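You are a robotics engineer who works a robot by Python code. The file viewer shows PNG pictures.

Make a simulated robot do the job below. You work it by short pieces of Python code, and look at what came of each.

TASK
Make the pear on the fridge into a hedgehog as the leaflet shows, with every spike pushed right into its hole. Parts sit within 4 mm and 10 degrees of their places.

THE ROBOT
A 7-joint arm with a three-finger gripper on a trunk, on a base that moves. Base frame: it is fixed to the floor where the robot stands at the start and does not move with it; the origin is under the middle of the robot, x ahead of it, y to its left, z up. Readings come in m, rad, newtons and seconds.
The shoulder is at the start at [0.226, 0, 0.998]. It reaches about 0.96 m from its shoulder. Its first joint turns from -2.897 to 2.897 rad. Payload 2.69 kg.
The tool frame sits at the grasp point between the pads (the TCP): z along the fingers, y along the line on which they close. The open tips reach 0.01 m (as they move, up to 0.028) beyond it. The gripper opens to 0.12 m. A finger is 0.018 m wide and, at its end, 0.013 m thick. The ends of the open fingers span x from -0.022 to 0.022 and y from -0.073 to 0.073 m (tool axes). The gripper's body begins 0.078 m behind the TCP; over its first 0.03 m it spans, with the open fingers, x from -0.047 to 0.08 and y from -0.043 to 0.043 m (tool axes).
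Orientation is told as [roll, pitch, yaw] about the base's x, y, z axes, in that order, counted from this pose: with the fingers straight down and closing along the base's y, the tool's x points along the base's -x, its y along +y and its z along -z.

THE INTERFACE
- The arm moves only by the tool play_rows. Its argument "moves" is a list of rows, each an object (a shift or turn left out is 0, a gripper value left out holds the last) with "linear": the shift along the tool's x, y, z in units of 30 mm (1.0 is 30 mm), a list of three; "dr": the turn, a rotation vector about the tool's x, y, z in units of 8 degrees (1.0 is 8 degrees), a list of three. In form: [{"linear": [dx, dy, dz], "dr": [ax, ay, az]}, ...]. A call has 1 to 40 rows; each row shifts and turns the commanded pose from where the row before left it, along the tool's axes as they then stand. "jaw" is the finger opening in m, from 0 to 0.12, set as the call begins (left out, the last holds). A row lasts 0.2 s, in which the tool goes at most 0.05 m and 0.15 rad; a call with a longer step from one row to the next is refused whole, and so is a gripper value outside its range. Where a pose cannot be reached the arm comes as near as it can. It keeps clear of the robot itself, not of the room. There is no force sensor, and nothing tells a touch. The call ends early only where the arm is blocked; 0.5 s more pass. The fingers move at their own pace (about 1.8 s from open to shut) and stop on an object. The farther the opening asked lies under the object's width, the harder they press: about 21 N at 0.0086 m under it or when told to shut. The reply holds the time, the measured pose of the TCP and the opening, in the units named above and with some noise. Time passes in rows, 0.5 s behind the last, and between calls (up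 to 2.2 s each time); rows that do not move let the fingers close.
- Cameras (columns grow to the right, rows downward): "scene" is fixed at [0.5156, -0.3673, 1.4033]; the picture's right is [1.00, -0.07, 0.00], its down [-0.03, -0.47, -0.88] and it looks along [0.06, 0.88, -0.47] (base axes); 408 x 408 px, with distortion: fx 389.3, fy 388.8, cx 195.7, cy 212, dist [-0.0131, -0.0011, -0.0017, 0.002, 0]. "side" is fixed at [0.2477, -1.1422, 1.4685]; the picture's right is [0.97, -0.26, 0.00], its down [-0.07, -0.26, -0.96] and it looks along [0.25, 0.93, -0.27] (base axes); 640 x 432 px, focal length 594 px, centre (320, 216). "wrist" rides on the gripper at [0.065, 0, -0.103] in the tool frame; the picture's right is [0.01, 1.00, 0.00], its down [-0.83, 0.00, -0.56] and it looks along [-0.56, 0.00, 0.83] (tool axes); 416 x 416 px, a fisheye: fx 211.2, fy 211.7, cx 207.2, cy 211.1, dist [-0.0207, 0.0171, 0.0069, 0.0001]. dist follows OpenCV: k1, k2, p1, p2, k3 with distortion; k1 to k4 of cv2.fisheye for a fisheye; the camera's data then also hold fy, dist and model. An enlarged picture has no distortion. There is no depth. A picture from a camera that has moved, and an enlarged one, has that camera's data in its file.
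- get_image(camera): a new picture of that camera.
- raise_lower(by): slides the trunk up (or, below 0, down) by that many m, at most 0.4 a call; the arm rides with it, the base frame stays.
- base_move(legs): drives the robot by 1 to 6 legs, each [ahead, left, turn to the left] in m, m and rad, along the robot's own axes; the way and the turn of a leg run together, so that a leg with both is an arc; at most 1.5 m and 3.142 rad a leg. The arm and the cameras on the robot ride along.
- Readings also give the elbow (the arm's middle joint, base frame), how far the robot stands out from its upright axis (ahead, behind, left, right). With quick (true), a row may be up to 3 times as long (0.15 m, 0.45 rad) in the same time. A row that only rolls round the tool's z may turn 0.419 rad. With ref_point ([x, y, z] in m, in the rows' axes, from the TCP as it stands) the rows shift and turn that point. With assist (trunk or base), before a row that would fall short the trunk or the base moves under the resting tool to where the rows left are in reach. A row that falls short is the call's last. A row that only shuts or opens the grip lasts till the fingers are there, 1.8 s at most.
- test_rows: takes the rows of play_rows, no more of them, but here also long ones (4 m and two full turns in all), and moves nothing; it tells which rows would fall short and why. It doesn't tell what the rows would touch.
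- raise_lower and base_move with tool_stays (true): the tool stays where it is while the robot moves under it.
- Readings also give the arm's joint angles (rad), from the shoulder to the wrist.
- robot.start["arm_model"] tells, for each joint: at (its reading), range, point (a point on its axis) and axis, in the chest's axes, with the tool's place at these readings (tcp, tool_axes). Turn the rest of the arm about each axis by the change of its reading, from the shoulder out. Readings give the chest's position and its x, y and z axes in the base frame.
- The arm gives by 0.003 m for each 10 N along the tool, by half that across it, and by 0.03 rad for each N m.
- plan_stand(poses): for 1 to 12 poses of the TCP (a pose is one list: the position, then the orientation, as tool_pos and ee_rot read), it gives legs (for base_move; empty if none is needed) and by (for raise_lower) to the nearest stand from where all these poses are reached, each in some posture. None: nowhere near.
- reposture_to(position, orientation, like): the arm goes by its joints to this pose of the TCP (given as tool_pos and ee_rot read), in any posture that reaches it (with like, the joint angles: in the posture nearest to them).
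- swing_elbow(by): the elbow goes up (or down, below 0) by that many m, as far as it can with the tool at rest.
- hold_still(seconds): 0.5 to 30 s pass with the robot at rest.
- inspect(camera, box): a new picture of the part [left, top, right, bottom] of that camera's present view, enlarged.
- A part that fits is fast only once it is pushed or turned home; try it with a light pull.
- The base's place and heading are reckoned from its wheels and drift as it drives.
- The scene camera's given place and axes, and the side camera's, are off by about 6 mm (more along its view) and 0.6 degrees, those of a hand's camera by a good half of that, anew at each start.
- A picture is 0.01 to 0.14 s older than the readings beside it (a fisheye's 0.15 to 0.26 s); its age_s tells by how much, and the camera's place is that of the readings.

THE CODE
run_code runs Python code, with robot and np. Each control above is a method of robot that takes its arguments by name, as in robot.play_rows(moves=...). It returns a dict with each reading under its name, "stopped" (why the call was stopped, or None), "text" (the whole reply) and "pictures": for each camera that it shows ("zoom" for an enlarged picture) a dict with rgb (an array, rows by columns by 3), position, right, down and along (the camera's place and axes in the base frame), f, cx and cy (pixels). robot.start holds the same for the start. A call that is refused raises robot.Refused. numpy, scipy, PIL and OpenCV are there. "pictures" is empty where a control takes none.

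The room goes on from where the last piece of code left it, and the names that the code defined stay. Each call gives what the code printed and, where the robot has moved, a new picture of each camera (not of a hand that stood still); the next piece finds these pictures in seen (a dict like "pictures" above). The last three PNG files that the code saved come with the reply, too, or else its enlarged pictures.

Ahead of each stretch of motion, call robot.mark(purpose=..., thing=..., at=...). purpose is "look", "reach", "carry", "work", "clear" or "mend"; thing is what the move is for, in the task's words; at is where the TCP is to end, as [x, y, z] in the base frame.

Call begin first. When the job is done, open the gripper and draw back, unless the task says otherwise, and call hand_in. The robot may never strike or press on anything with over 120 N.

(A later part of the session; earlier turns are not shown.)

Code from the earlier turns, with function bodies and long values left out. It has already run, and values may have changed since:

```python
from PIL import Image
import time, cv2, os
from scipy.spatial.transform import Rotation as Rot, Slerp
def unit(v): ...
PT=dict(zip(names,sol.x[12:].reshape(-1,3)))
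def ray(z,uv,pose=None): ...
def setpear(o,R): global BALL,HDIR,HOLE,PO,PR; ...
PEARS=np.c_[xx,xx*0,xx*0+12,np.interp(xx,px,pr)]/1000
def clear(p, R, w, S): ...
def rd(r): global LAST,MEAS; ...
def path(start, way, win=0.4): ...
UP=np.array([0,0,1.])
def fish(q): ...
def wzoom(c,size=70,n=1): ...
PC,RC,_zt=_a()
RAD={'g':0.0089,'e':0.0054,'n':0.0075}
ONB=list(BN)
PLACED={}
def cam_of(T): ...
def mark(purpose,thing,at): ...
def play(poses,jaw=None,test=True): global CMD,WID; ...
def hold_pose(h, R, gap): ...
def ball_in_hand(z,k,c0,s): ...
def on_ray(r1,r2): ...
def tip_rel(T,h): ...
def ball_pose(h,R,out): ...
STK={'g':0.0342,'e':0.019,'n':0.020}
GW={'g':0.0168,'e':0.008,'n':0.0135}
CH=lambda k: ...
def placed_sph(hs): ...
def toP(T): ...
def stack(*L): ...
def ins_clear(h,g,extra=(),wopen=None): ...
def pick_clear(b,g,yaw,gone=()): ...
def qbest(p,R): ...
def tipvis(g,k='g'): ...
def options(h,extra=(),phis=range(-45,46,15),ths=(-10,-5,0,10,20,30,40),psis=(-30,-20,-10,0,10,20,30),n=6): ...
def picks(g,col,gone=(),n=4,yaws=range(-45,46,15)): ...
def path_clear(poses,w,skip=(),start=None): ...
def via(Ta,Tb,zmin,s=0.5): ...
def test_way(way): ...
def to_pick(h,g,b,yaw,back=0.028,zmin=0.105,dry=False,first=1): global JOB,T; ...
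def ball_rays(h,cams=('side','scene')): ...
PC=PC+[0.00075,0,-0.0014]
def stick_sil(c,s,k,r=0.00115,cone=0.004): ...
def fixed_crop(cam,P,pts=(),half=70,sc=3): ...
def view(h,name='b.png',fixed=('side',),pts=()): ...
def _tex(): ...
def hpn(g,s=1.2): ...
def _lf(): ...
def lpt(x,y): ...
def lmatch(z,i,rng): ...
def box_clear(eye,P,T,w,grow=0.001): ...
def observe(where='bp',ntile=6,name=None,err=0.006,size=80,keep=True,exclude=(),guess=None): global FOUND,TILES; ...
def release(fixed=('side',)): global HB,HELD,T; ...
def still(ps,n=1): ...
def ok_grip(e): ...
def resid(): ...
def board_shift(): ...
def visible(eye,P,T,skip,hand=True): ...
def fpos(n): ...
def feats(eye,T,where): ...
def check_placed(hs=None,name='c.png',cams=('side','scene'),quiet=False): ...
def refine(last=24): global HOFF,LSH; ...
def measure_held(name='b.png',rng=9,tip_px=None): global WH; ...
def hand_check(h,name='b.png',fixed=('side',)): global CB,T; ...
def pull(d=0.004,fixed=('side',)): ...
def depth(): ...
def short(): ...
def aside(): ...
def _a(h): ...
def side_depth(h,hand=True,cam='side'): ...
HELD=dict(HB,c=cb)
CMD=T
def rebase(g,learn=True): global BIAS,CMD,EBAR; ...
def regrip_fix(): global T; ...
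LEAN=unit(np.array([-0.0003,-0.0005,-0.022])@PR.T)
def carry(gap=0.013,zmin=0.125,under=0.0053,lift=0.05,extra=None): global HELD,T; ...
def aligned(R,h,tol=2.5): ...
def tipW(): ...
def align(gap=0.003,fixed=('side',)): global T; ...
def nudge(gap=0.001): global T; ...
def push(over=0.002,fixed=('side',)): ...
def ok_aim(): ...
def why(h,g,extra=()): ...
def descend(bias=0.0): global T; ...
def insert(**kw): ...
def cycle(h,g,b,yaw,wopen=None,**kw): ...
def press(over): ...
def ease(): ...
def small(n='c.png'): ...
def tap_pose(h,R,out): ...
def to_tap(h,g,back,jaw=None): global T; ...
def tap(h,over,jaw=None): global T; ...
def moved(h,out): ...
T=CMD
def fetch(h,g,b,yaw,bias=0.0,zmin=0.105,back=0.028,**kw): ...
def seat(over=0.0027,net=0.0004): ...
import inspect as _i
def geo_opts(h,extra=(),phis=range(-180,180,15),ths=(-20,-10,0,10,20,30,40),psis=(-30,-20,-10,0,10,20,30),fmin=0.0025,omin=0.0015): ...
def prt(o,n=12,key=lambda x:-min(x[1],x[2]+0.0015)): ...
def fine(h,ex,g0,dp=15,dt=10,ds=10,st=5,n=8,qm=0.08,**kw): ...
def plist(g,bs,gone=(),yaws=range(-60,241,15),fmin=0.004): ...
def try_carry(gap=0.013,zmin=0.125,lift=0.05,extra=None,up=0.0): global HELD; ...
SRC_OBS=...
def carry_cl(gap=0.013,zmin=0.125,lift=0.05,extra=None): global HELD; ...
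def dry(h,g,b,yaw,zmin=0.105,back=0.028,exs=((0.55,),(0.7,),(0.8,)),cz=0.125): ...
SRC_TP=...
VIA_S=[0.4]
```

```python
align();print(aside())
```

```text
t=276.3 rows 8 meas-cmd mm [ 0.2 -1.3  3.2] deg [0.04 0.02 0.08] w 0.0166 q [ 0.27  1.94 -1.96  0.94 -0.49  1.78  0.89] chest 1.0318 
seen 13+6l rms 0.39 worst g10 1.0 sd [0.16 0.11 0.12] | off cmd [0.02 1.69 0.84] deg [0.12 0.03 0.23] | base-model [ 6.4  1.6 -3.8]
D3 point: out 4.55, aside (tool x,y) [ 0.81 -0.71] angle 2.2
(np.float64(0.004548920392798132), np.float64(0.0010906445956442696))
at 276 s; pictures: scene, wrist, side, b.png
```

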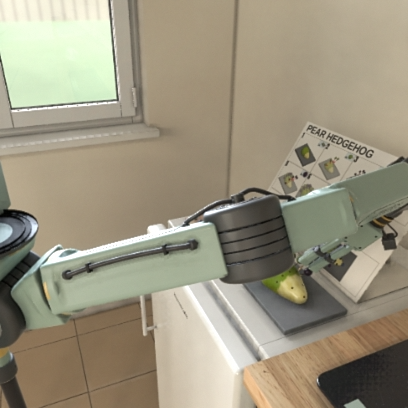

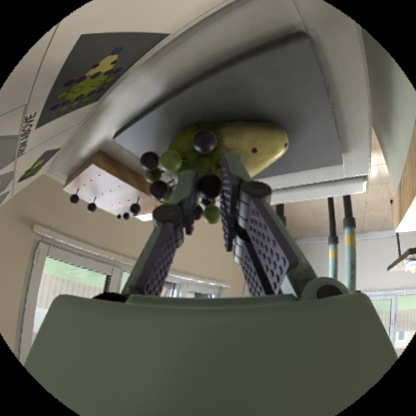

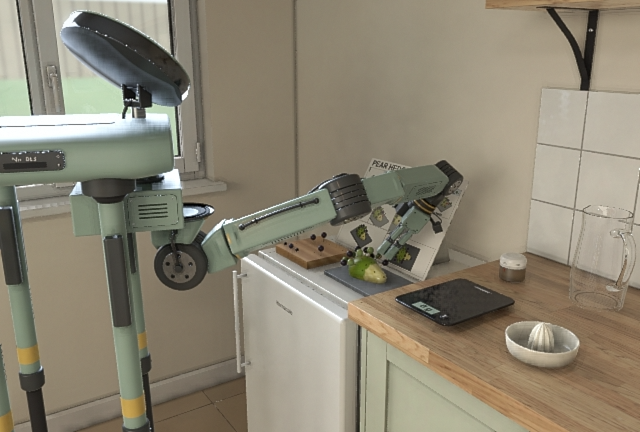

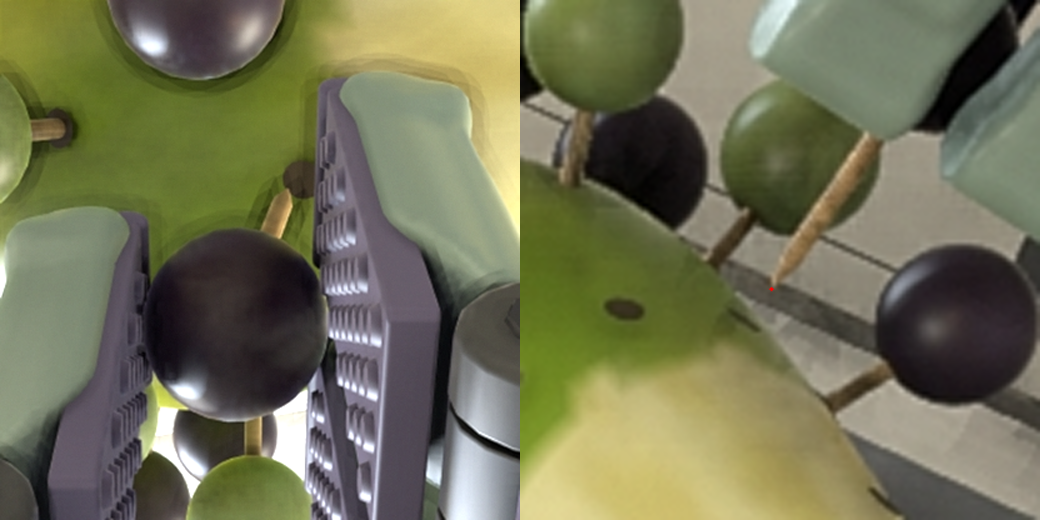

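```python
seat();release();os.remove('b.png')
```

```text
t=278.8 rows 12 meas-cmd mm [ 1.8 -0.   4.9] deg [ 0.15  0.07 -0.01] w 0.0166 q [ 0.3   1.94 -1.95  1.03 -0.49  1.71  0.9 ] chest 1.0319 
seen 11+0l rms 0.54 worst g10 0.8 sd [0.28 0.1  0.24] | off cmd [0.5  2.21 1.69] deg [0.19 0.08 0.1 ] | base-model [ 7.4  0.9 -2.9]
in hand [-0.24  0.43 22.54] was [-0.26  0.4  22.25]
D3 berry: out of place -0.36, aside (tool x,y) [0.79 0.05]
arm short of its aim by 2.6
t=279.9 rows 5 meas-cmd mm [ 0.9 -1.3  2.3] deg [-0.04 -0.03  0.17] w 0.0166 q [ 0.3   1.94 -1.95  1.02 -0.49  1.72  0.9 ] chest 1.0318 
seen 12+0l rms 0.44 worst g10 0.8 sd [0.25 0.08 0.2 ] | off cmd [-0.4  0.7 -1. ] deg [-0.02 -0.02  0.22] | base-model [ 7.6  0.9 -2.8]
in hand [-0.25  0.45 22.55] was [-0.26  0.4  22.25]
D3 berry: out of place -0.55, aside (tool x,y) [ 0.8  -0.11]
arm short of its aim by -0.6
t=280.9 rows 3 meas-cmd mm [-0.6  0.2  2.4] deg [-0.04 -0.03  0.17] w 0.0231 q [ 0.3   1.94 -1.95  1.02 -0.49  1.72  0.9 ] chest 1.0318 
seen 11+0l rms 0.60 worst g10 1.0 sd [0.32 0.11 0.26] | off cmd [ 0.06  1.71 -0.05] deg [-0.12 -0.    0.21] | base-model [ 7.4  2.9 -3.6]
hand sprang out 1.41 mm, aside [ 0.4  -0.05] | berry if on axis: out of place -0.88, miss 0.04 moved in picture [-0.51  0.22 -0.27]
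at 281 s; pictures: scene, wrist, side, c.png
```

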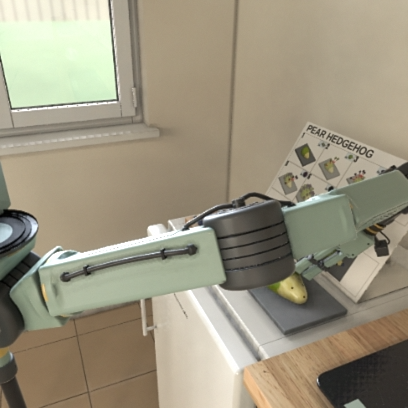

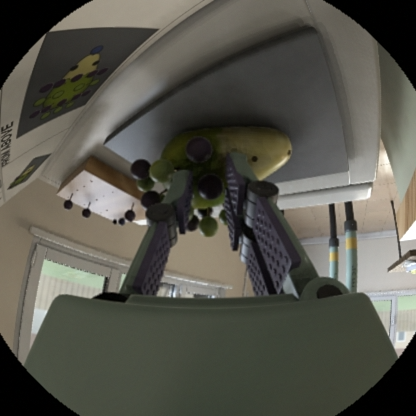

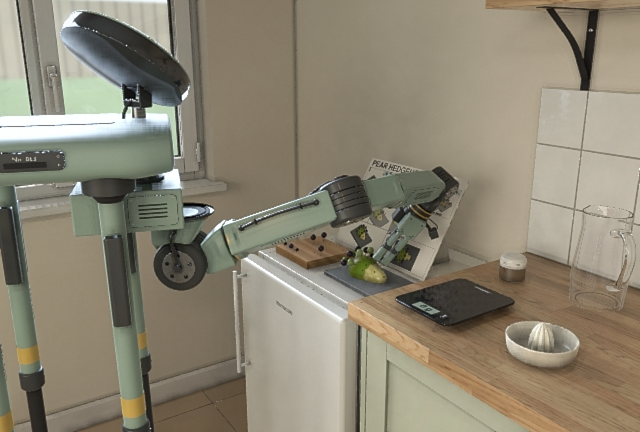

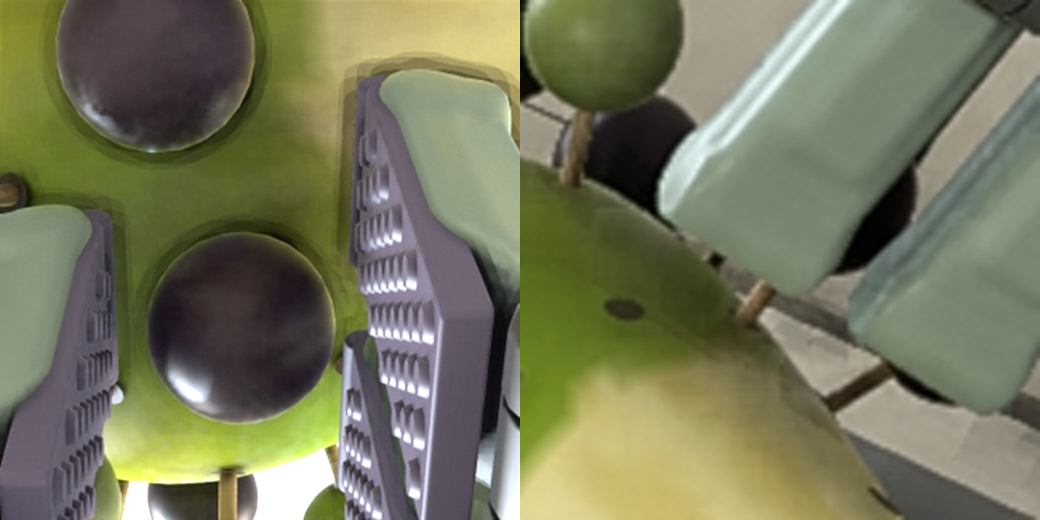

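```python
fine('D0',[],(135,20,15),dp=15,dt=10,ds=15,n=14,qm=0.06)
fine('D1',['D0'],(150,15,10),dp=10,dt=10,ds=10,n=8)
```

```text
D0 [] near (135, 20, 15)
   (130, 10, 15) f 8.1 open 9.3 body 33 joint 0.08 tip 18 [ 1.1  2.  -1.6  2.4 -1.9  0.6  0.4]
   (135, 10, 15) f 7.7 open 7.9 body 33 joint 0.08 tip 18 [ 1.1  2.  -1.6  2.4 -1.9  0.6  0.5]
   (125, 10, 15) f 7.6 open 8.8 body 32 joint 0.07 tip 18 [ 1.1  2.  -1.6  2.4 -2.   0.7  0.4]
   (120, 10, 15) f 7.2 open 8.3 body 32 joint 0.07 tip 18 [ 1.1  2.  -1.6  2.4 -2.   0.7  0.3]
   (135, 15, 15) f 6.8 open 7.7 body 31 joint 0.11 tip 20 [ 1.1  2.  -1.5  2.4 -1.8  0.7  0.4]
   (130, 15, 15) f 6.3 open 7.5 body 30 joint 0.10 tip 20 [ 1.   2.  -1.5  2.4 -1.9  0.8  0.4]
   (140, 10, 15) f 5.9 open 6.0 body 33 joint 0.09 tip 18 [ 1.1  2.  -1.6  2.4 -1.9  0.6  0.5]
   (135, 20, 10) f 5.8 open 7.0 body 27 joint 0.09 tip 20 [ 1.   2.  -1.5  2.4 -1.9  0.9  0.6]
   (125, 15, 15) f 5.8 open 6.9 body 30 joint 0.10 tip 20 [ 1.   2.  -1.5  2.4 -1.9  0.8  0.4]
   (140, 15, 15) f 5.7 open 5.9 body 31 joint 0.12 tip 20 [ 1.1  1.9 -1.5  2.4 -1.8  0.7  0.5]
   (140, 15, 10) f 5.5 open 5.6 body 29 joint 0.06 tip 20 [ 1.1  2.  -1.5  2.4 -2.   0.7  0.7]
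   (140, 20, 15) f 5.4 open 5.6 body 29 joint 0.15 tip 20 [ 1.   1.9 -1.5  2.3 -1.7  0.8  0.4]
   (130, 20, 10) f 5.3 open 6.7 body 27 joint 0.08 tip 20 [ 1.   2.  -1.5  2.4 -1.9  0.9  0.6]
   (120, 15, 15) f 5.3 open 6.4 body 30 joint 0.09 tip 20 [ 1.   2.  -1.5  2.4 -1.9  0.8  0.3]
D1 ['D0'] near (150, 15, 10)
   (150, 15, 15) f 6.7 open 6.8 body 32 joint 0.49 tip 20 [ 0.8  1.6 -1.3  1.9 -1.3  1.5  0.2]
   (150, 10, 15) f 6.5 open 6.6 body 34 joint 0.56 tip 18 [ 0.8  1.6 -1.3  2.  -1.4  1.4  0.3]
   (150, 20, 10) f 6.5 open 6.0 body 28 joint 0.42 tip 20 [ 0.7  1.7 -1.3  1.9 -1.3  1.5  0.3]
   (150, 5, 15) f 6.5 open 6.3 body 37 joint 0.53 tip 16 [ 0.9  1.6 -1.3  2.  -1.4  1.3  0.2]
   (150, 15, 10) f 6.3 open 5.8 body 30 joint 0.49 tip 20 [ 0.7  1.6 -1.3  1.9 -1.4  1.5  0.3]
   (155, 10, 15) f 6.3 open 6.2 body 35 joint 0.56 tip 18 [ 0.8  1.6 -1.3  2.  -1.4  1.4  0.3]
   (150, 5, 10) f 6.3 open 5.4 body 35 joint 0.48 tip 15 [ 0.9  1.6 -1.3  2.1 -1.5  1.3  0.3]
   (155, 15, 15) f 6.2 open 6.2 body 33 joint 0.50 tip 20 [ 0.8  1.6 -1.3  1.9 -1.3  1.5  0.3]
at 281 s; pictures: none, as the robot has not moved
```

```python
plist((135,15,15),['10','23','33'],yaws=range(120,215,10))
for b,yaw in [('23',180),('10',160)]:
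    dry('D0',(135,15,15),b,yaw,zmin=0.115,exs=((0.55,),(0.7,),(0.8,)))
```

```text
(135, 15, 15)
    10 120:7/44/0.14/q-0.1 130:7/44/0.16/q0.1 140:7/44/0.18/q0.2 150:7/45/0.22/q0.4 160:7/44/0.25/q0.6 170:7/46/0.29/q0.8 180:7/47/0.33/q1.0 190:8/49/0.36/q1.2 200:8/50/0.41/q1.4 210:8/51/0.43/q1.6
    23 160:5/18/0.20/q0.5 170:6/21/0.25/q0.7 180:7/24/0.31/q1.0 190:7/28/0.36/q1.2 200:7/31/0.40/q1.4 210:7/32/0.43/q1.6
    33 180:7/24/0.15/q0.8 190:7/30/0.22/q1.0 200:6/34/0.29/q1.3
D0 (135, 15, 15) 23 180 clearances [ 6.8  7.7 30.8] [ 6.7 24.1]
way: rows 16 fingers after leaving 19.9 fingers 6.1 body 31.2
  turns 36.0 76.0
  carry (0.55,) (24, np.float64(20.1), np.float64(23.2), np.float64(-0.3))
  carry (0.7,) (24, np.float64(20.3), np.float64(23.2), np.float64(4.4))
  carry (0.8,) (25, np.float64(18.9), np.float64(23.2), np.float64(10.8))
D0 (135, 15, 15) 10 160 clearances [ 6.8  7.7 30.8] [ 7.  44.4]
way: rows 17 fingers after leaving 13.0 fingers 7.2 body 31.2
  turns 54.0 67.0
  carry (0.55,) (23, np.float64(22.6), np.float64(44.3), np.float64(3.2))
  carry (0.7,) (23, np.float64(22.6), np.float64(44.3), np.float64(10.3))
  carry (0.8,) (23, np.float64(22.6), np.float64(44.3), np.float64(11.5))
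at 281 s; pictures: scene, wrist, side
```

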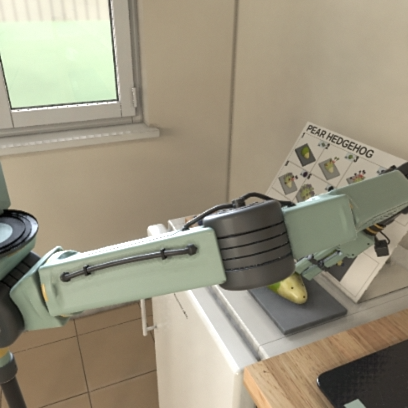

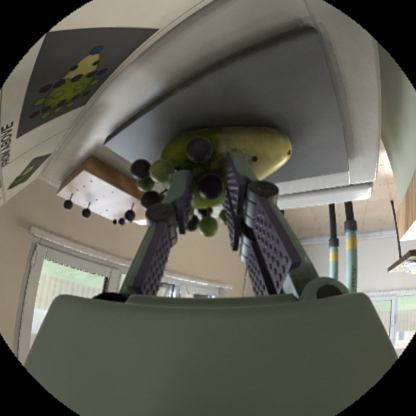

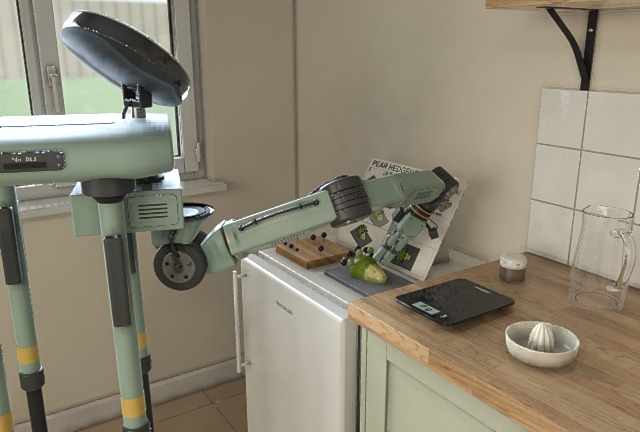

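```python
to_pick('D0',(135,15,15),'23',182,first=0,dry=True,zmin=0.115)
for e in [(0.85,),(0.9,)]: print(e,carry_cl(extra=e))
assert carry_cl(extra=(0.85,))[3]>10.5
fetch('D0',(135,15,15),'23',182,zmin=0.115,extra=(0.85,));print(LAST['elbow'])
```

```text
way: rows 16 fingers after leaving 20.8 fingers 6.1 body 31.2
(0.85,) (25, np.float64(20.0), np.float64(23.9), np.float64(11.5))
(0.9,) (25, np.float64(20.6), np.float64(23.9), np.float64(11.5))
way: rows 16 fingers after leaving 20.8 fingers 6.1 body 32.0
t=284.2 rows 16 meas-cmd mm [1.2 0.5 1.7] deg [-0.02  0.12  0.04] w 0.0231 q [-0.2   1.92 -1.81  1.05 -0.78  1.5   0.89] chest 1.0315 
seen 11+0l rms 0.61 worst g33 0.9 sd [0.14 0.13 0.2 ] | off cmd [ 0.47 -0.89 -1.31] deg [ 0.35  0.37 -0.5 ] | base-model [10.8  2.8 -3.1]
side off nominal: A1 [ 0.  -0.2] A0 [-0.  -0.1] A2 [-0.1  0. ] A3 [-0.1 -0.1] B4 [0.1 0.2] B3 [ 0.2 -0.1] B0 [0.1 0.2] B1 [ 0.1 -0.1] D4 [-0.   0.2] D3 [0.3 0.2]
scene off nominal: A1 [ 0.1 -0.1] A0 [-0.   0.1] A3 [-0.2  0.1] B4 [0.1 0.3] B3 [0.1 0.1] B2 [ 0.1 -0. ] B0 [0.1 0.4] C0 [-0.1  0.4] C1 [-0.1  0.1] D4 [0.  0.3] D3 [0.3 0.3]
t=285.9 rows 8 meas-cmd mm [0.2 2.8 3. ] deg [-0.19 -0.07  0.29] w 0.0231 q [-0.2   1.9  -1.82  1.07 -0.79  1.47  0.9 ] chest 1.0315 
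seen 11+0l rms 0.62 worst h32 1.1 sd [0.13 0.08 0.18] | off cmd [-0.79  1.68  0.15] deg [ 0.02  0.26 -0.2 ] | base-model [10.5  2.3 -3.2]
berry in hand [-1.58  1.31 22.53]
way: fingers 19.8 body 24.0 spike 11.5
t=291.5 rows 25 meas-cmd mm [1.4 4.3 4.7] deg [-0.35 -0.4   0.34] w 0.018 q [ 1.1   1.58 -1.32  2.45 -1.84  1.11  0.27] chest 1.0304 
held: berry [-1.45  0.23 22.76] by grip [-1.4  0.2 22.6] by size [-1.7  0.2 23.3] w 0.018 stick turned deg [2.2 2.1] score 8.5
seen 13+14l rms 0.43 worst pB1 1.0 sd [0.14 0.1  0.24] | off cmd [0.69 3.88 1.28] deg [-0.21 -0.16  0.53] | base-model [ 9.6  2.3 -2.7]
D0 point: out 10.26, aside (tool x,y) [2.68 3.43] angle 2.7
[0.4718, -0.22, 1.042]
at 292 s; pictures: scene, wrist, side, b.png
```

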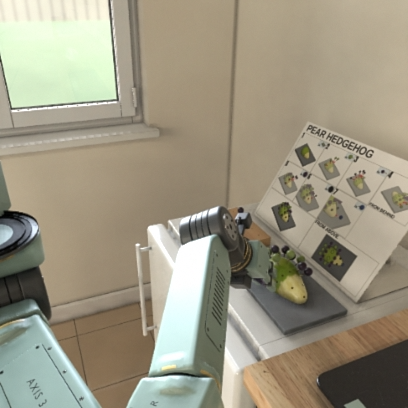

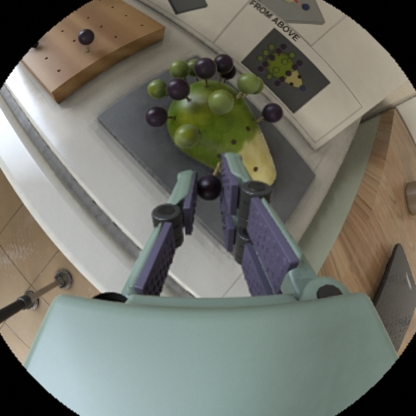

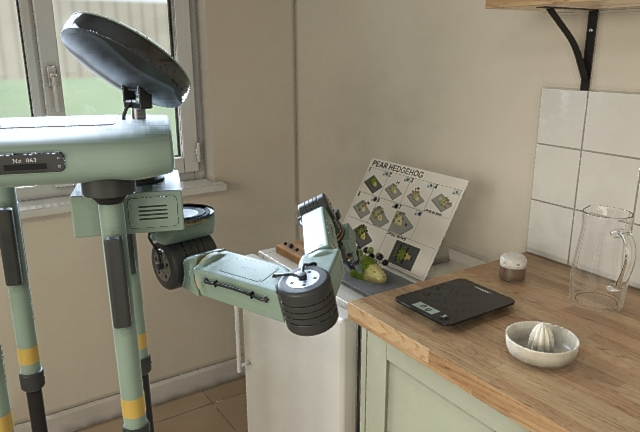

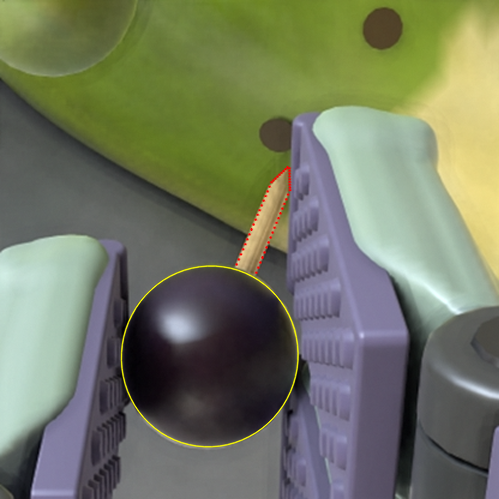

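```python
insert()
```

```text
t=293.2 rows 8 meas-cmd mm [0.7 0.9 2.8] deg [ 0.26 -0.18 -0.11] w 0.018 q [ 1.07  1.59 -1.34  2.42 -1.83  1.12  0.26] chest 1.0304 
seen 13+11l rms 0.47 worst pB1 1.1 sd [0.16 0.12 0.29] | off cmd [0.18 1.13 0.02] deg [0.22 0.05 0.17] | base-model [ 9.1  2.3 -3.2]
D0 point: out 2.08, aside (tool x,y) [0.31 0.61] angle 1.2
t=295.5 rows 11 meas-cmd mm [ 1.1 -1.9  5.7] deg [-0.16 -0.34 -0.17] w 0.018 q [ 1.02  1.58 -1.37  2.38 -1.85  1.11  0.26] chest 1.0305 
seen 12+9l rms 0.43 worst pB3 0.9 sd [0.16 0.14 0.29] | off cmd [ 0.38 -1.76  2.11] deg [-0.3  -0.04  0.2 ] | base-model [ 9.1  2.1 -2.6]
in hand [-1.36  0.21 23.  ] was [-1.45  0.23 22.76]
D0 berry: out of place -0.36, aside (tool x,y) [0.7  0.13]
arm short of its aim by 2.6
t=296.6 rows 5 meas-cmd mm [0.4 0.5 3.9] deg [-0.06 -0.2  -0.17] w 0.018 q [ 1.03  1.58 -1.37  2.38 -1.86  1.11  0.26] chest 1.0304 
seen 12+9l rms 0.45 worst pA2 1.0 sd [0.16 0.14 0.29] | off cmd [-0.19  0.59  0.4 ] deg [-0.15  0.01  0.12] | base-model [ 9.1  2.2 -2.6]
in hand [-1.37  0.22 22.98] was [-1.45  0.23 22.76]
D0 berry: out of place -0.32, aside (tool x,y) [0.33 0.02]
arm short of its aim by -0.4
t=297.6 rows 3 meas-cmd mm [0.4 0.5 3.9] deg [-0.06 -0.2  -0.17] w 0.022 q [ 1.03  1.58 -1.37  2.38 -1.86  1.11  0.26] chest 1.0304 
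seen 12+10l rms 0.46 worst pB3 1.0 sd [0.16 0.14 0.29] | off cmd [-0.22  0.59  0.36] deg [-0.14  0.02  0.12] | base-model [ 9.1  2.2 -2.5]
hand sprang out -0.02 mm, aside [-0.01 -0.04] | berry if on axis: out of place 0.01, miss 0.06 moved in picture [-0.39 -0.17 -0.2 ]
at 298 s; pictures: scene, wrist, side, c.png
```

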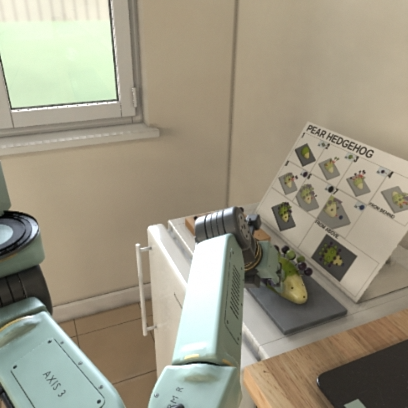

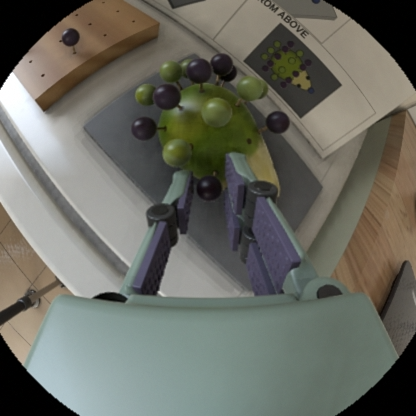

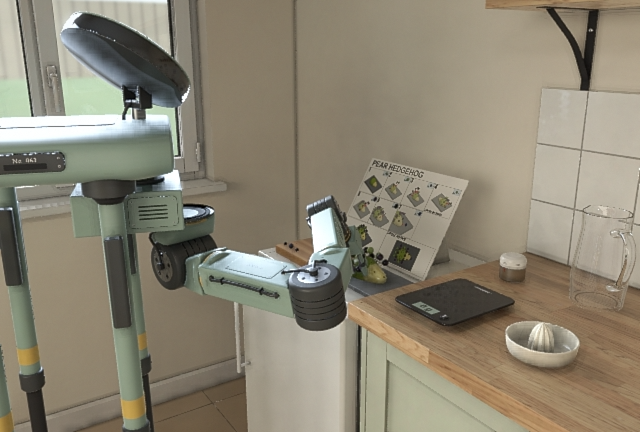

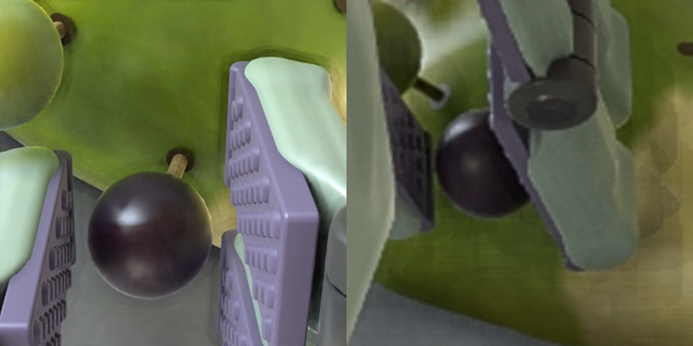

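```python
plist((150,10,10),['10','33'],yaws=range(120,215,10))
plist((-150,30,-10),['10','33'],yaws=range(60,235,10))
dry('D1',(150,10,10),'33',180,zmin=0.115,exs=((0.7,),(0.85,)))
```

```text
(150, 10, 10)
    10 120:10/50/0.18/q0.0 130:10/50/0.20/q0.2 140:10/50/0.22/q0.3 150:10/50/0.24/q0.5 160:10/50/0.26/q0.7 170:10/51/0.30/q0.9 180:10/52/0.30/q1.1 190:11/53/0.35/q1.3 200:11/54/0.35/q1.5 210:12/54/0.38/q1.7
    33 160:12/28/0.07/q0.4 170:11/30/0.14/q0.6 180:10/35/0.19/q0.9 190:10/39/0.24/q1.1 200:10/41/0.29/q1.3 210:10/46/0.32/q1.5
(-150, 30, -10)
    10 60:9/44/0.16/q-0.6 70:10/44/0.13/q-0.5 80:10/44/0.09/q-0.4 90:10/44/0.08/q-0.2 100:10/44/0.07/q-0.1 200:10/44/0.10/q1.1 210:9/44/0.15/q1.3 220:10/44/0.21/q1.5 230:10/38/0.27/q1.7
    33 60:10/44/0.20/q-0.8 70:10/44/0.18/q-0.7 80:10/44/0.17/q-0.7 90:9/44/0.13/q-0.6
D1 (150, 10, 10) 33 180 clearances [ 6.2  5.6 32.6] [10.3 35.1]
way: rows 19 fingers after leaving 21.0 fingers 7.3 body 32.5
  turns 71.0 45.0
  carry (0.7,) (22, np.float64(23.0), np.float64(35.1), np.float64(0.5))
  carry (0.85,) (21, np.float64(23.0), np.float64(35.1), np.float64(5.7))
at 298 s; pictures: scene, wrist, side
```

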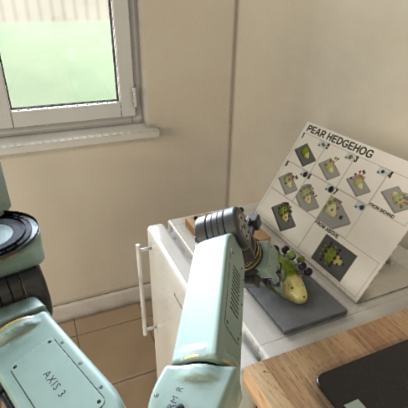

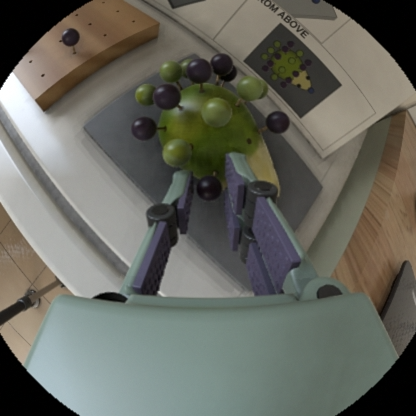

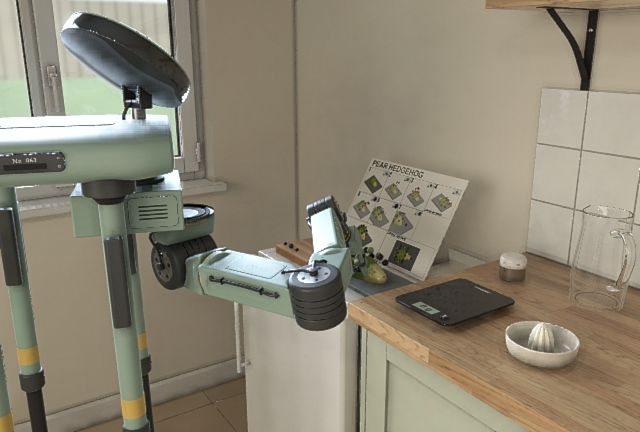

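```python
def best_carry(need=10.5):
    for cz,e in [(0.125,(0.7,)),(0.125,(0.85,)),(0.135,(0.75,)),(0.135,(0.85,)),(0.14,(0.8,)),(0.14,(0.6,0.9)),(0.15,(0.8,)),(0.15,(0.6,0.9))]:
        c=carry_cl(extra=e,zmin=cz)
        if c[3]>need and c[1]>10 and c[2]>14: print('carry',cz,e,c);return dict(zmin=cz,extra=e)
    raise RuntimeError('no carry '+str(c))
def fetch(h,g,b,yaw,bias=0.0,zmin=0.115,back=0.028,need=10.5,**kw):
    to_pick(h,g,b,yaw,first=0,zmin=zmin,back=back,dry=True);kw={**best_carry(need),**kw}
    rebase(0.0,False);to_pick(h,g,b,yaw,first=0,zmin=zmin,back=back);check_placed(name=None)
    e=descend(bias)
    if e[0]>1.6 or e[1]>1.4 or e[2]>1.7: e=regrip_fix()
    ok_grip(e);carry(**kw)
cycle('D1',(150,10,10),'33',180)
```

```text
clearances [ 6.2  5.6 32.6] [10.3 35.1]
way: rows 19 fingers after leaving 21.0 fingers 7.3 body 32.5
carry 0.135 (0.85,) (22, np.float64(23.0), np.float64(35.1), np.float64(11.2))
way: rows 19 fingers after leaving 21.0 fingers 7.8 body 32.7
t=301.5 rows 19 meas-cmd mm [-0.4  1.7  2.4] deg [-0.13 -0.3   0.11] w 0.022 q [-0.33  1.78 -1.57  0.8  -1.17  1.71  0.86] chest 1.0304 
seen 8+2l rms 1.20 worst l50 3.0 sd [0.2  0.19 0.34] | off cmd [-0.42  0.21  0.01] deg [ 0.21  0.07 -0.35] | base-model [10.6  3.3 -3.7]
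side off nominal: A1 [ 0.  -0.2] A0 [-0.  -0.1] A2 [-0.1  0. ] A3 [-0.1 -0.1] B4 [0.1 0.2] B3 [ 0.2 -0.1] B0 [0.1 0.2] B1 [ 0.2 -0. ] D4 [-0.   0.2] D3 [0.3 0.2] D0 [0.1 0.1]
scene off nominal: A1 [ 0.2 -0.1] A0 [-0.   0.1] A3 [-0.2  0.1] B4 [0.1 0.3] B3 [0.1 0.1] B2 [ 0.2 -0.1] B0 [0.1 0.4] C0 [-0.   0.3] C1 [-0.1  0. ] D4 [0.1 0.3] D3 [0.3 0.2] D0 [-0.   0.2]
t=303.4 rows 9 meas-cmd mm [0.9 0.3 1.2] deg [-0.24 -0.34  0.29] w 0.022 q [-0.31  1.76 -1.57  0.86 -1.18  1.68  0.88] chest 1.0304 
seen 7+2l rms 1.15 worst l50 2.8 sd [0.2  0.15 0.3 ] | off cmd [ 0.   -0.18  0.08] deg [ 0.14  0.09 -0.19] | base-model [ 9.9  2.2 -5. ]
berry in hand [ 0.2   0.4  22.25]
way: fingers 23.5 body 35.6 spike 11.3
t=308.4 rows 22 meas-cmd mm [2.3 3.6 4.5] deg [-0.38 -0.44  0.27] w 0.0171 q [ 0.85  1.66 -1.22  2.03 -1.38  1.41  0.33] chest 1.0303 
held: berry [ 0.47  0.52 22.3 ] by grip [ 0.4  0.5 22.4] by size [ 0.6  0.5 22. ] w 0.0171 stick turned deg [-2. -1.] score 6.7
seen 25+1l rms 0.76 worst l38 1.6 sd [0.1  0.08 0.29] | off cmd [1.94 3.72 2.2 ] deg [-0.43  0.    0.64] | base-model [ 8.8  2.4 -3.9]
D1 point: out 13.35, aside (tool x,y) [1.87 2.79] angle 2.8
t=310.1 rows 8 meas-cmd mm [-1.1 -0.5  2.2] deg [-0.05 -0.15 -0.06] w 0.0171 q [ 0.86  1.65 -1.24  2.06 -1.42  1.37  0.35] chest 1.0303 
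seen 23+6l rms 0.75 worst h20 1.5 sd [0.09 0.08 0.27] | off cmd [-1.27  0.67 -0.57] deg [-0.21  0.07  0.11] | base-model [ 7.9  2.3 -3.4]
D1 point: out 1.90, aside (tool x,y) [ 0.64 -0.91] angle 1.2
t=312.4 rows 11 meas-cmd mm [ 1.6 -3.   9.9] deg [ 0.11 -0.28 -0.22] w 0.0165 q [ 0.83  1.61 -1.27  2.05 -1.47  1.37  0.35] chest 1.0335 
seen 15+7l rms 0.37 worst pA3 0.7 sd [0.09 0.11 0.25] | off cmd [ 0.82 -1.04  6.67] deg [ 0.13 -0.01 -0.03] | base-model [ 7.6  1.4 -2.9]
in hand [ 0.23 -2.01 16.99] was [ 0.47  0.52 22.3 ]
D1 berry: out of place 9.21, aside (tool x,y) [ 3.26 -0.98]
arm short of its aim by 6.3
Traceback (most recent call last):
  File "code114", line 12, in <module>
    cycle('D1',(150,10,10),'33',180)
    ~~~~~^^^^^^^^^^^^^^^^^^^^^^^^^^^
  File "code70", line 6, in cycle
    insert()
    ~~~~~~^^
  File "code68", line 6, in insert
    seat(**kw);release();os.remove('b.png');im=Image.open('c.png');im.resize((im.width*2//3,im.height*2//3),Image.LANCZOS).save('c.png')
    ~~~~^^^^^^
  File "code82", line 4, in seat
    ok_aim();push(over);print('arm short of its aim by %.1f'%short());assert -1.5<depth()<1.2,'not home'
                                                                             ^^^^^^^^^^^^^^^^
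AssertionError: not home
at 312 s; pictures: scene, wrist, side, a.png, b.png
```

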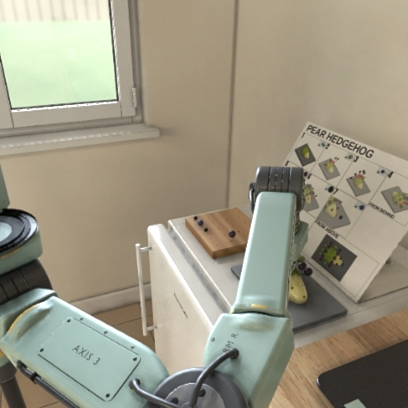

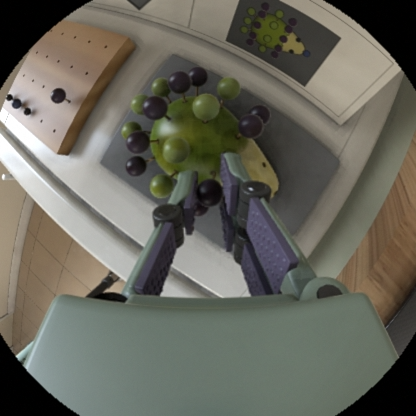

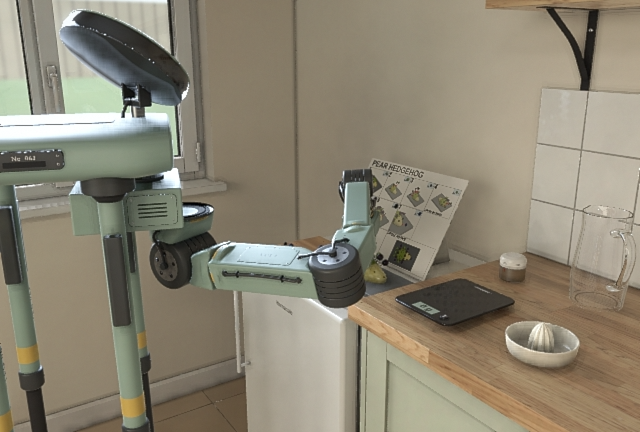

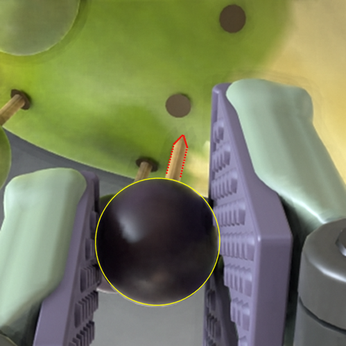

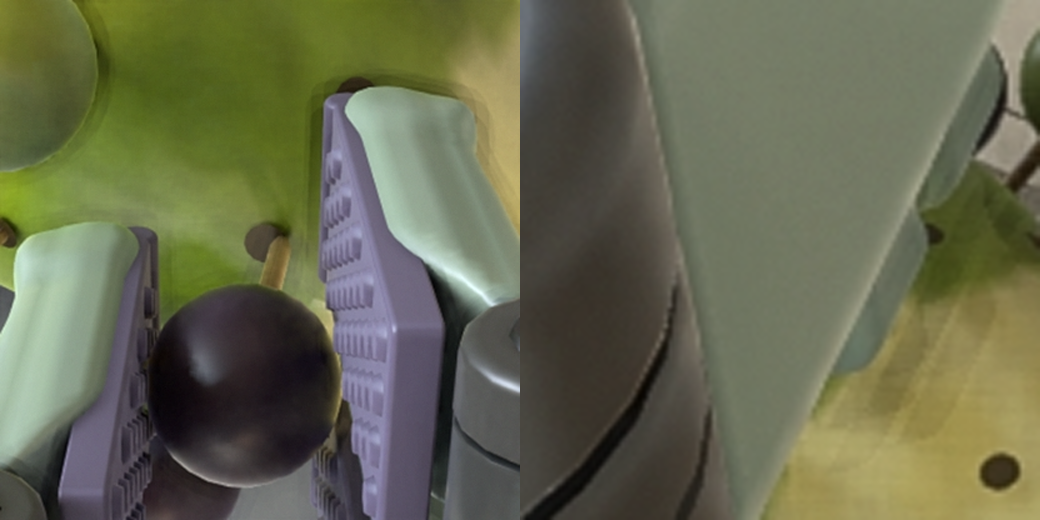

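```python
print(STK,RAD,HELD,CB)
u=fish((HOLE['D1']-cam_of(T)[0])@cam_of(T)[1]);z=wzoom(u,40,2);Image.fromarray(z['rgb'].astype(np.uint8)).resize((832,832),Image.LANCZOS).save('c.png')
```

```text
{'g': 0.0334, 'e': 0.019, 'n': 0.02} {'g': 0.009, 'e': 0.0054, 'n': 0.0075} {'k': 'g', 'b': '33', 'c': array([0.0005, 0.0005, 0.0223]), 'cg': array([0.0002, 0.0004, 0.0222]), 's': array([0.1119, 0.1447, 0.9831]), 's0': array([0.1461, 0.162 , 0.9759]), 'score': np.float64(6.699954989561499)} [ 0.0002 -0.002   0.017 ]
at 312 s; pictures: c.png
```

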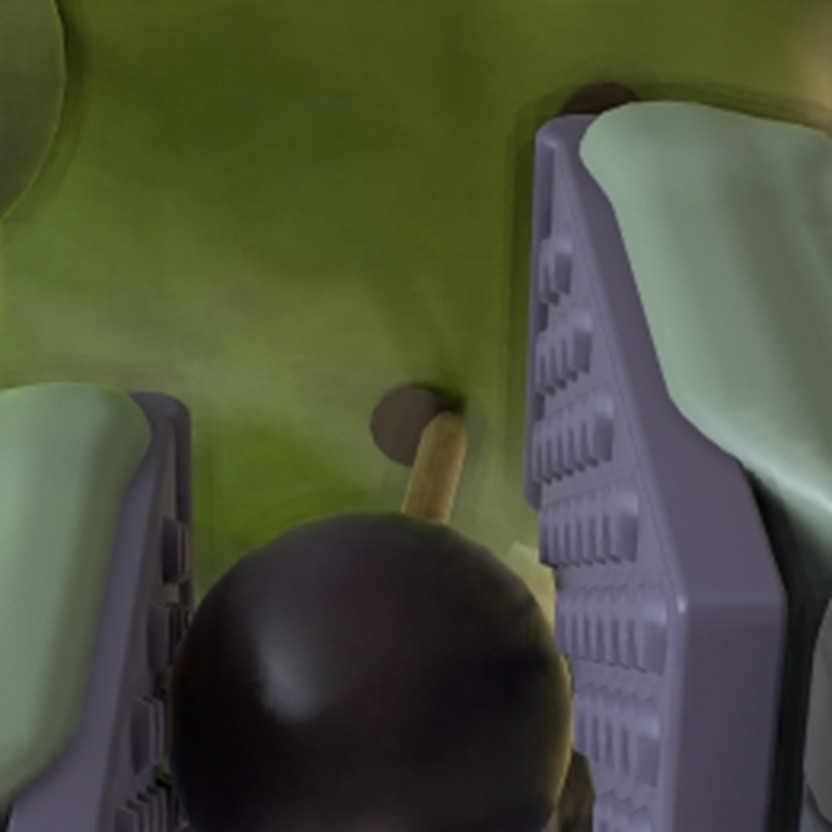

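```python
z['pose']=cam_of(T);o,d=ray(z,np.array([455,410])/2);X=o+d*((HOLE['D1']-o)@HDIR['D1'])/(d@HDIR['D1']);print('contact aside, tool',(T[1].T@(X-HOLE['D1'])*1000).round(2),'in hand',(T[1].T@(X-T[0])*1000).round(2))
zz=wzoom(fish((HELD['c']+HELD['s']*0.005-PC)@RC),70,2);cs,c0,f=ball_in_hand(zz,'g',HELD['c']-HELD['s']*0.008*np.array([1,0,1]),HELD['s']);d=unit(cs-PC)
sl=unit(HELD['s']*[1,0,1]);cl=on_ray((PC,d),(HELD['c'],sl));print('by size',(cs*1000).round(2),'by slide line',(cl*1000).round(2),'dist to contact',np.linalg.norm(T[1].T@(X-T[0])-cl)*1000,np.linalg.norm(T[1].T@(X-T[0])-cs)*1000)
h='D1';mark('mend','purple spike',CMD[0]+HDIR[h]*0.011)
play(still(path(CMD,[(CMD[0]+HDIR[h]*0.011,CMD[1],0.025)],0.2)))
HELD['c']=cl;HELD['cg']=cl;HELD['s0']=HELD['s'];measure_held(rng=12);T=observe('bp',5,None,err=0.004);tip_rel(T,h);view(h,'c.png',pts=[tipW()])
```

```text
contact aside, tool [ 1.18  2.06 -0.48] in hand [ 1.57  5.2  43.35]
by size [ 0.    0.28 12.79] by slide line [-0.51  0.29 13.73] dist to contact 30.095955639418076 30.98959118137142
t=313.9 rows 7 meas-cmd mm [0.6 0.1 3.7] deg [ 0.12 -0.39 -0.21] w 0.0165 q [ 0.84  1.62 -1.26  2.05 -1.46  1.38  0.35] chest 1.0332 
held: berry [-0.39  0.33 13.5 ] by grip [-0.5  0.3 13.7] by size [ 0.1  0.3 12.6] w 0.0165 stick turned deg [-4.1  0.6] score 5.5
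seen 17+6l rms 0.37 worst pB3 0.9 sd [0.07 0.09 0.25] | off cmd [-0.15  1.    0.96] deg [ 0.02 -0.13 -0.02] | base-model [ 8.5  1.8 -3.4]
D1 point: out 1.95, aside (tool x,y) [-1.1   1.78] angle 5.1
at 314 s; pictures: scene, wrist, side, b.png, c.png
```

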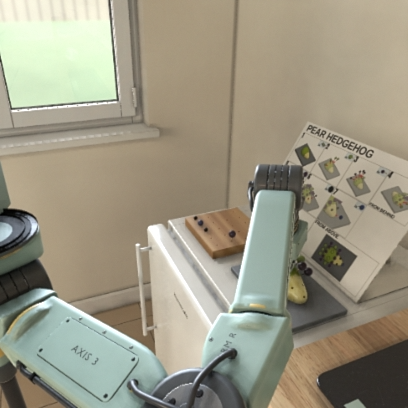

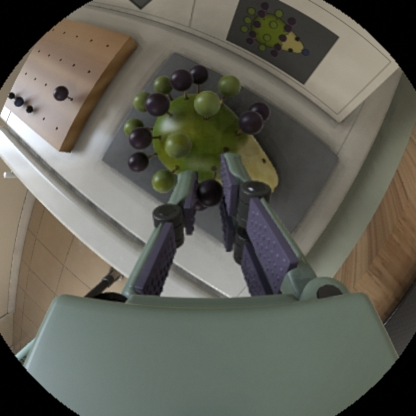

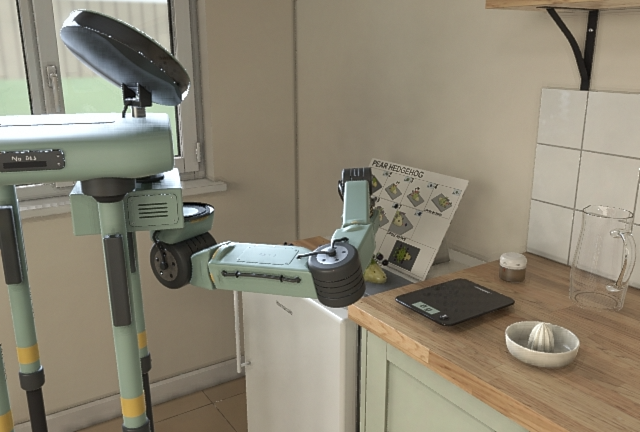

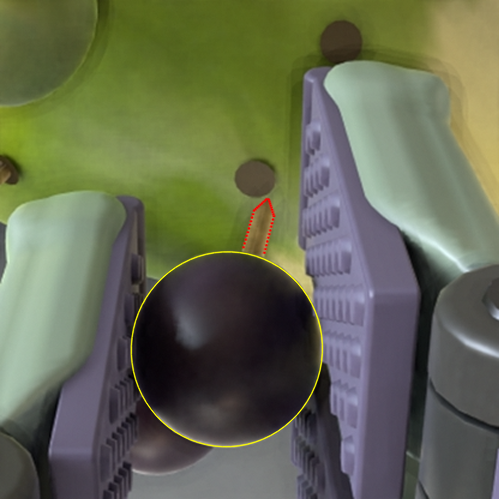

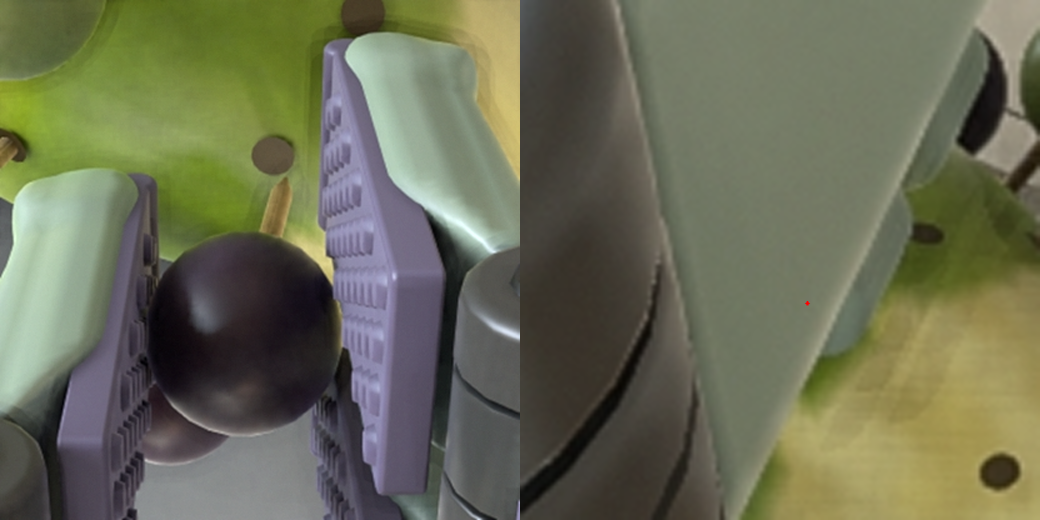

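```python
HELD['cg']=np.array([0.00005,0.0003,0.0127]);HELD['c']=HELD['cg'].copy();HELD['s0']=HELD['s'];measure_held(rng=4);tip_rel(T,h);print(HELD['s'])
S=stack(PEARS,placed_sph(PLACED))
for tol in (2.5,):
    R=aligned(T[1],h,tol)
    for nm,S_ in [('pear',PEARS)]+[(x,placed_sph([x])) for x in ['A0','A1','A2','D0','D3']]:
        o=[]
        for out in (0.012,0.006,0,-0.002):
            p,Rp=toP((ball_pose(h,R,out),R));o.append(clear(p,Rp,GW['g'],stack(S_))[0])
        p,Rp=toP((ball_pose(h,R,0),R));o+=[clear(p-Rp[:,2]*s,Rp,0.0222,stack(S_))[0] for s in (0,0.005,0.012)]
        print(nm,(np.array(o)*1000).round(1))
```

```text
held: berry [ 0.08  0.32 12.62] by grip [ 0.   0.3 12.7] by size [ 0.2  0.3 12.3] w 0.0165 stick turned deg [-0.2 -0. ] score 5.5
D1 point: out 2.76, aside (tool x,y) [-0.64  1.89] angle 5.3
[0.037  0.1546 0.9873]
pear [14.   8.   2.1  0.1  2.4  7.3 14.3]
A0 [6.8 5.7 6.4 6.7 3.7 3.8 6.2]
A1 [9.  8.6 8.3 8.2 8.3 8.3 8.3]
A2 [26.5 24.5 23.4 23.3 24.3 25.1 27.4]
D0 [6.7 5.2 5.5 5.6 5.7 5.7 7.4]
D3 [17.1 12.9  9.7  9.   8.7 10.9 15.4]
at 314 s; pictures: b.png
```

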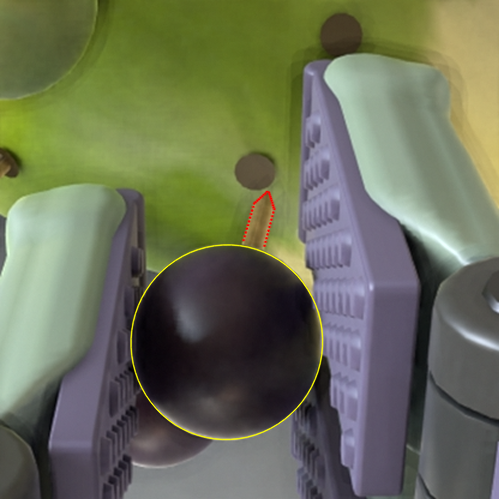

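```python
align(gap=0.002);print(aside())
```

```text
t=315.6 rows 8 meas-cmd mm [-0.5  0.5  2.4] deg [ 0.02 -0.18  0.07] w 0.0165 q [ 0.88  1.58 -1.25  2.11 -1.51  1.32  0.35] chest 1.0332 
seen 21+8l rms 0.71 worst h20 1.5 sd [0.09 0.09 0.25] | off cmd [-0.07  0.5  -0.01] deg [0.04 0.11 0.16] | base-model [ 9.   3.2 -3.7]
D1 point: out 1.72, aside (tool x,y) [0.42 0.12] angle 0.9
(np.float64(0.0017237886710638817), np.float64(0.00043984980912075084))
at 316 s; pictures: scene, wrist, side, b.png
```

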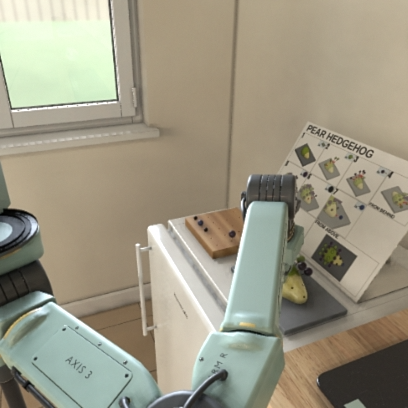

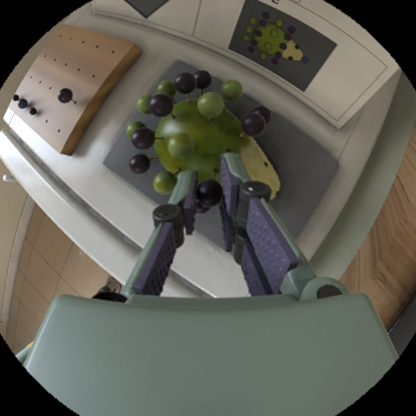

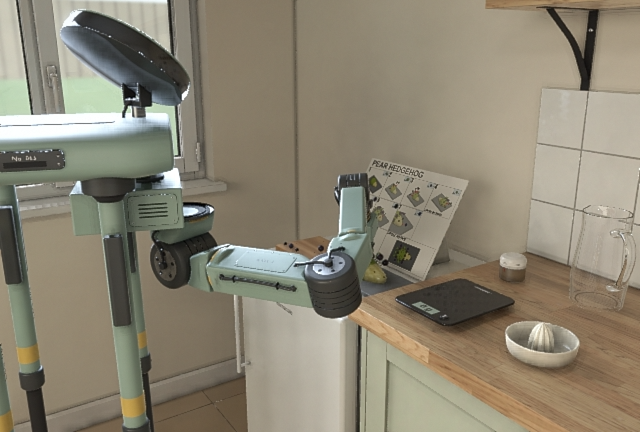

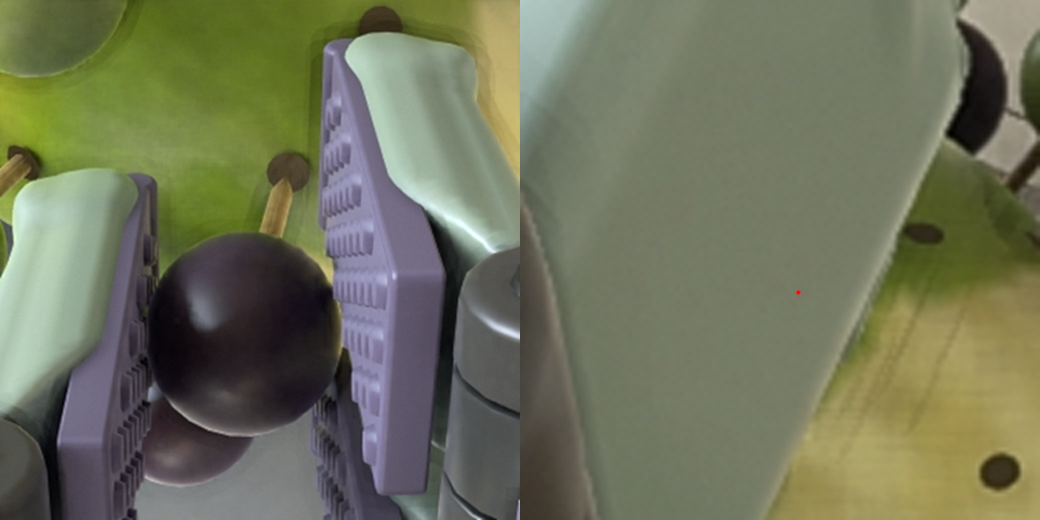

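```python
def enter(d=0.006,g=0.7,fixed=('side',)):
    global T
    h=JOB['h'];g0=aside()[0];rebase(g);R=CMD[1];mark('work',JOB['name'],ball_pose(h,R,0))
    play(still(path(CMD,[(hold_pose(h,R,min(0.0,g0-0.001)),R,0.01),(hold_pose(h,R,-d),R,0.015)],0.2)))
    T=observe('bp',5,None,err=0.003,exclude=(h,));tip_rel(T,h);view(h,fixed=fixed,pts=[tipW()])
enter()
```

```text
t=317.1 rows 7 meas-cmd mm [ 1.3 -1.3  3.6] deg [ 0.05 -0.33 -0.19] w 0.0165 q [ 0.88  1.57 -1.27  2.11 -1.52  1.31  0.35] chest 1.0332 
seen 15+7l rms 0.44 worst pB3 1.1 sd [0.09 0.12 0.26] | off cmd [ 1.03 -0.82  1.12] deg [ 0.11 -0.16 -0.07] | base-model [ 8.8  2.3 -3.6]
D1 point: out -4.41, aside (tool x,y) [-0.42  0.62] angle 0.9
at 317 s; pictures: scene, wrist, side, b.png
```

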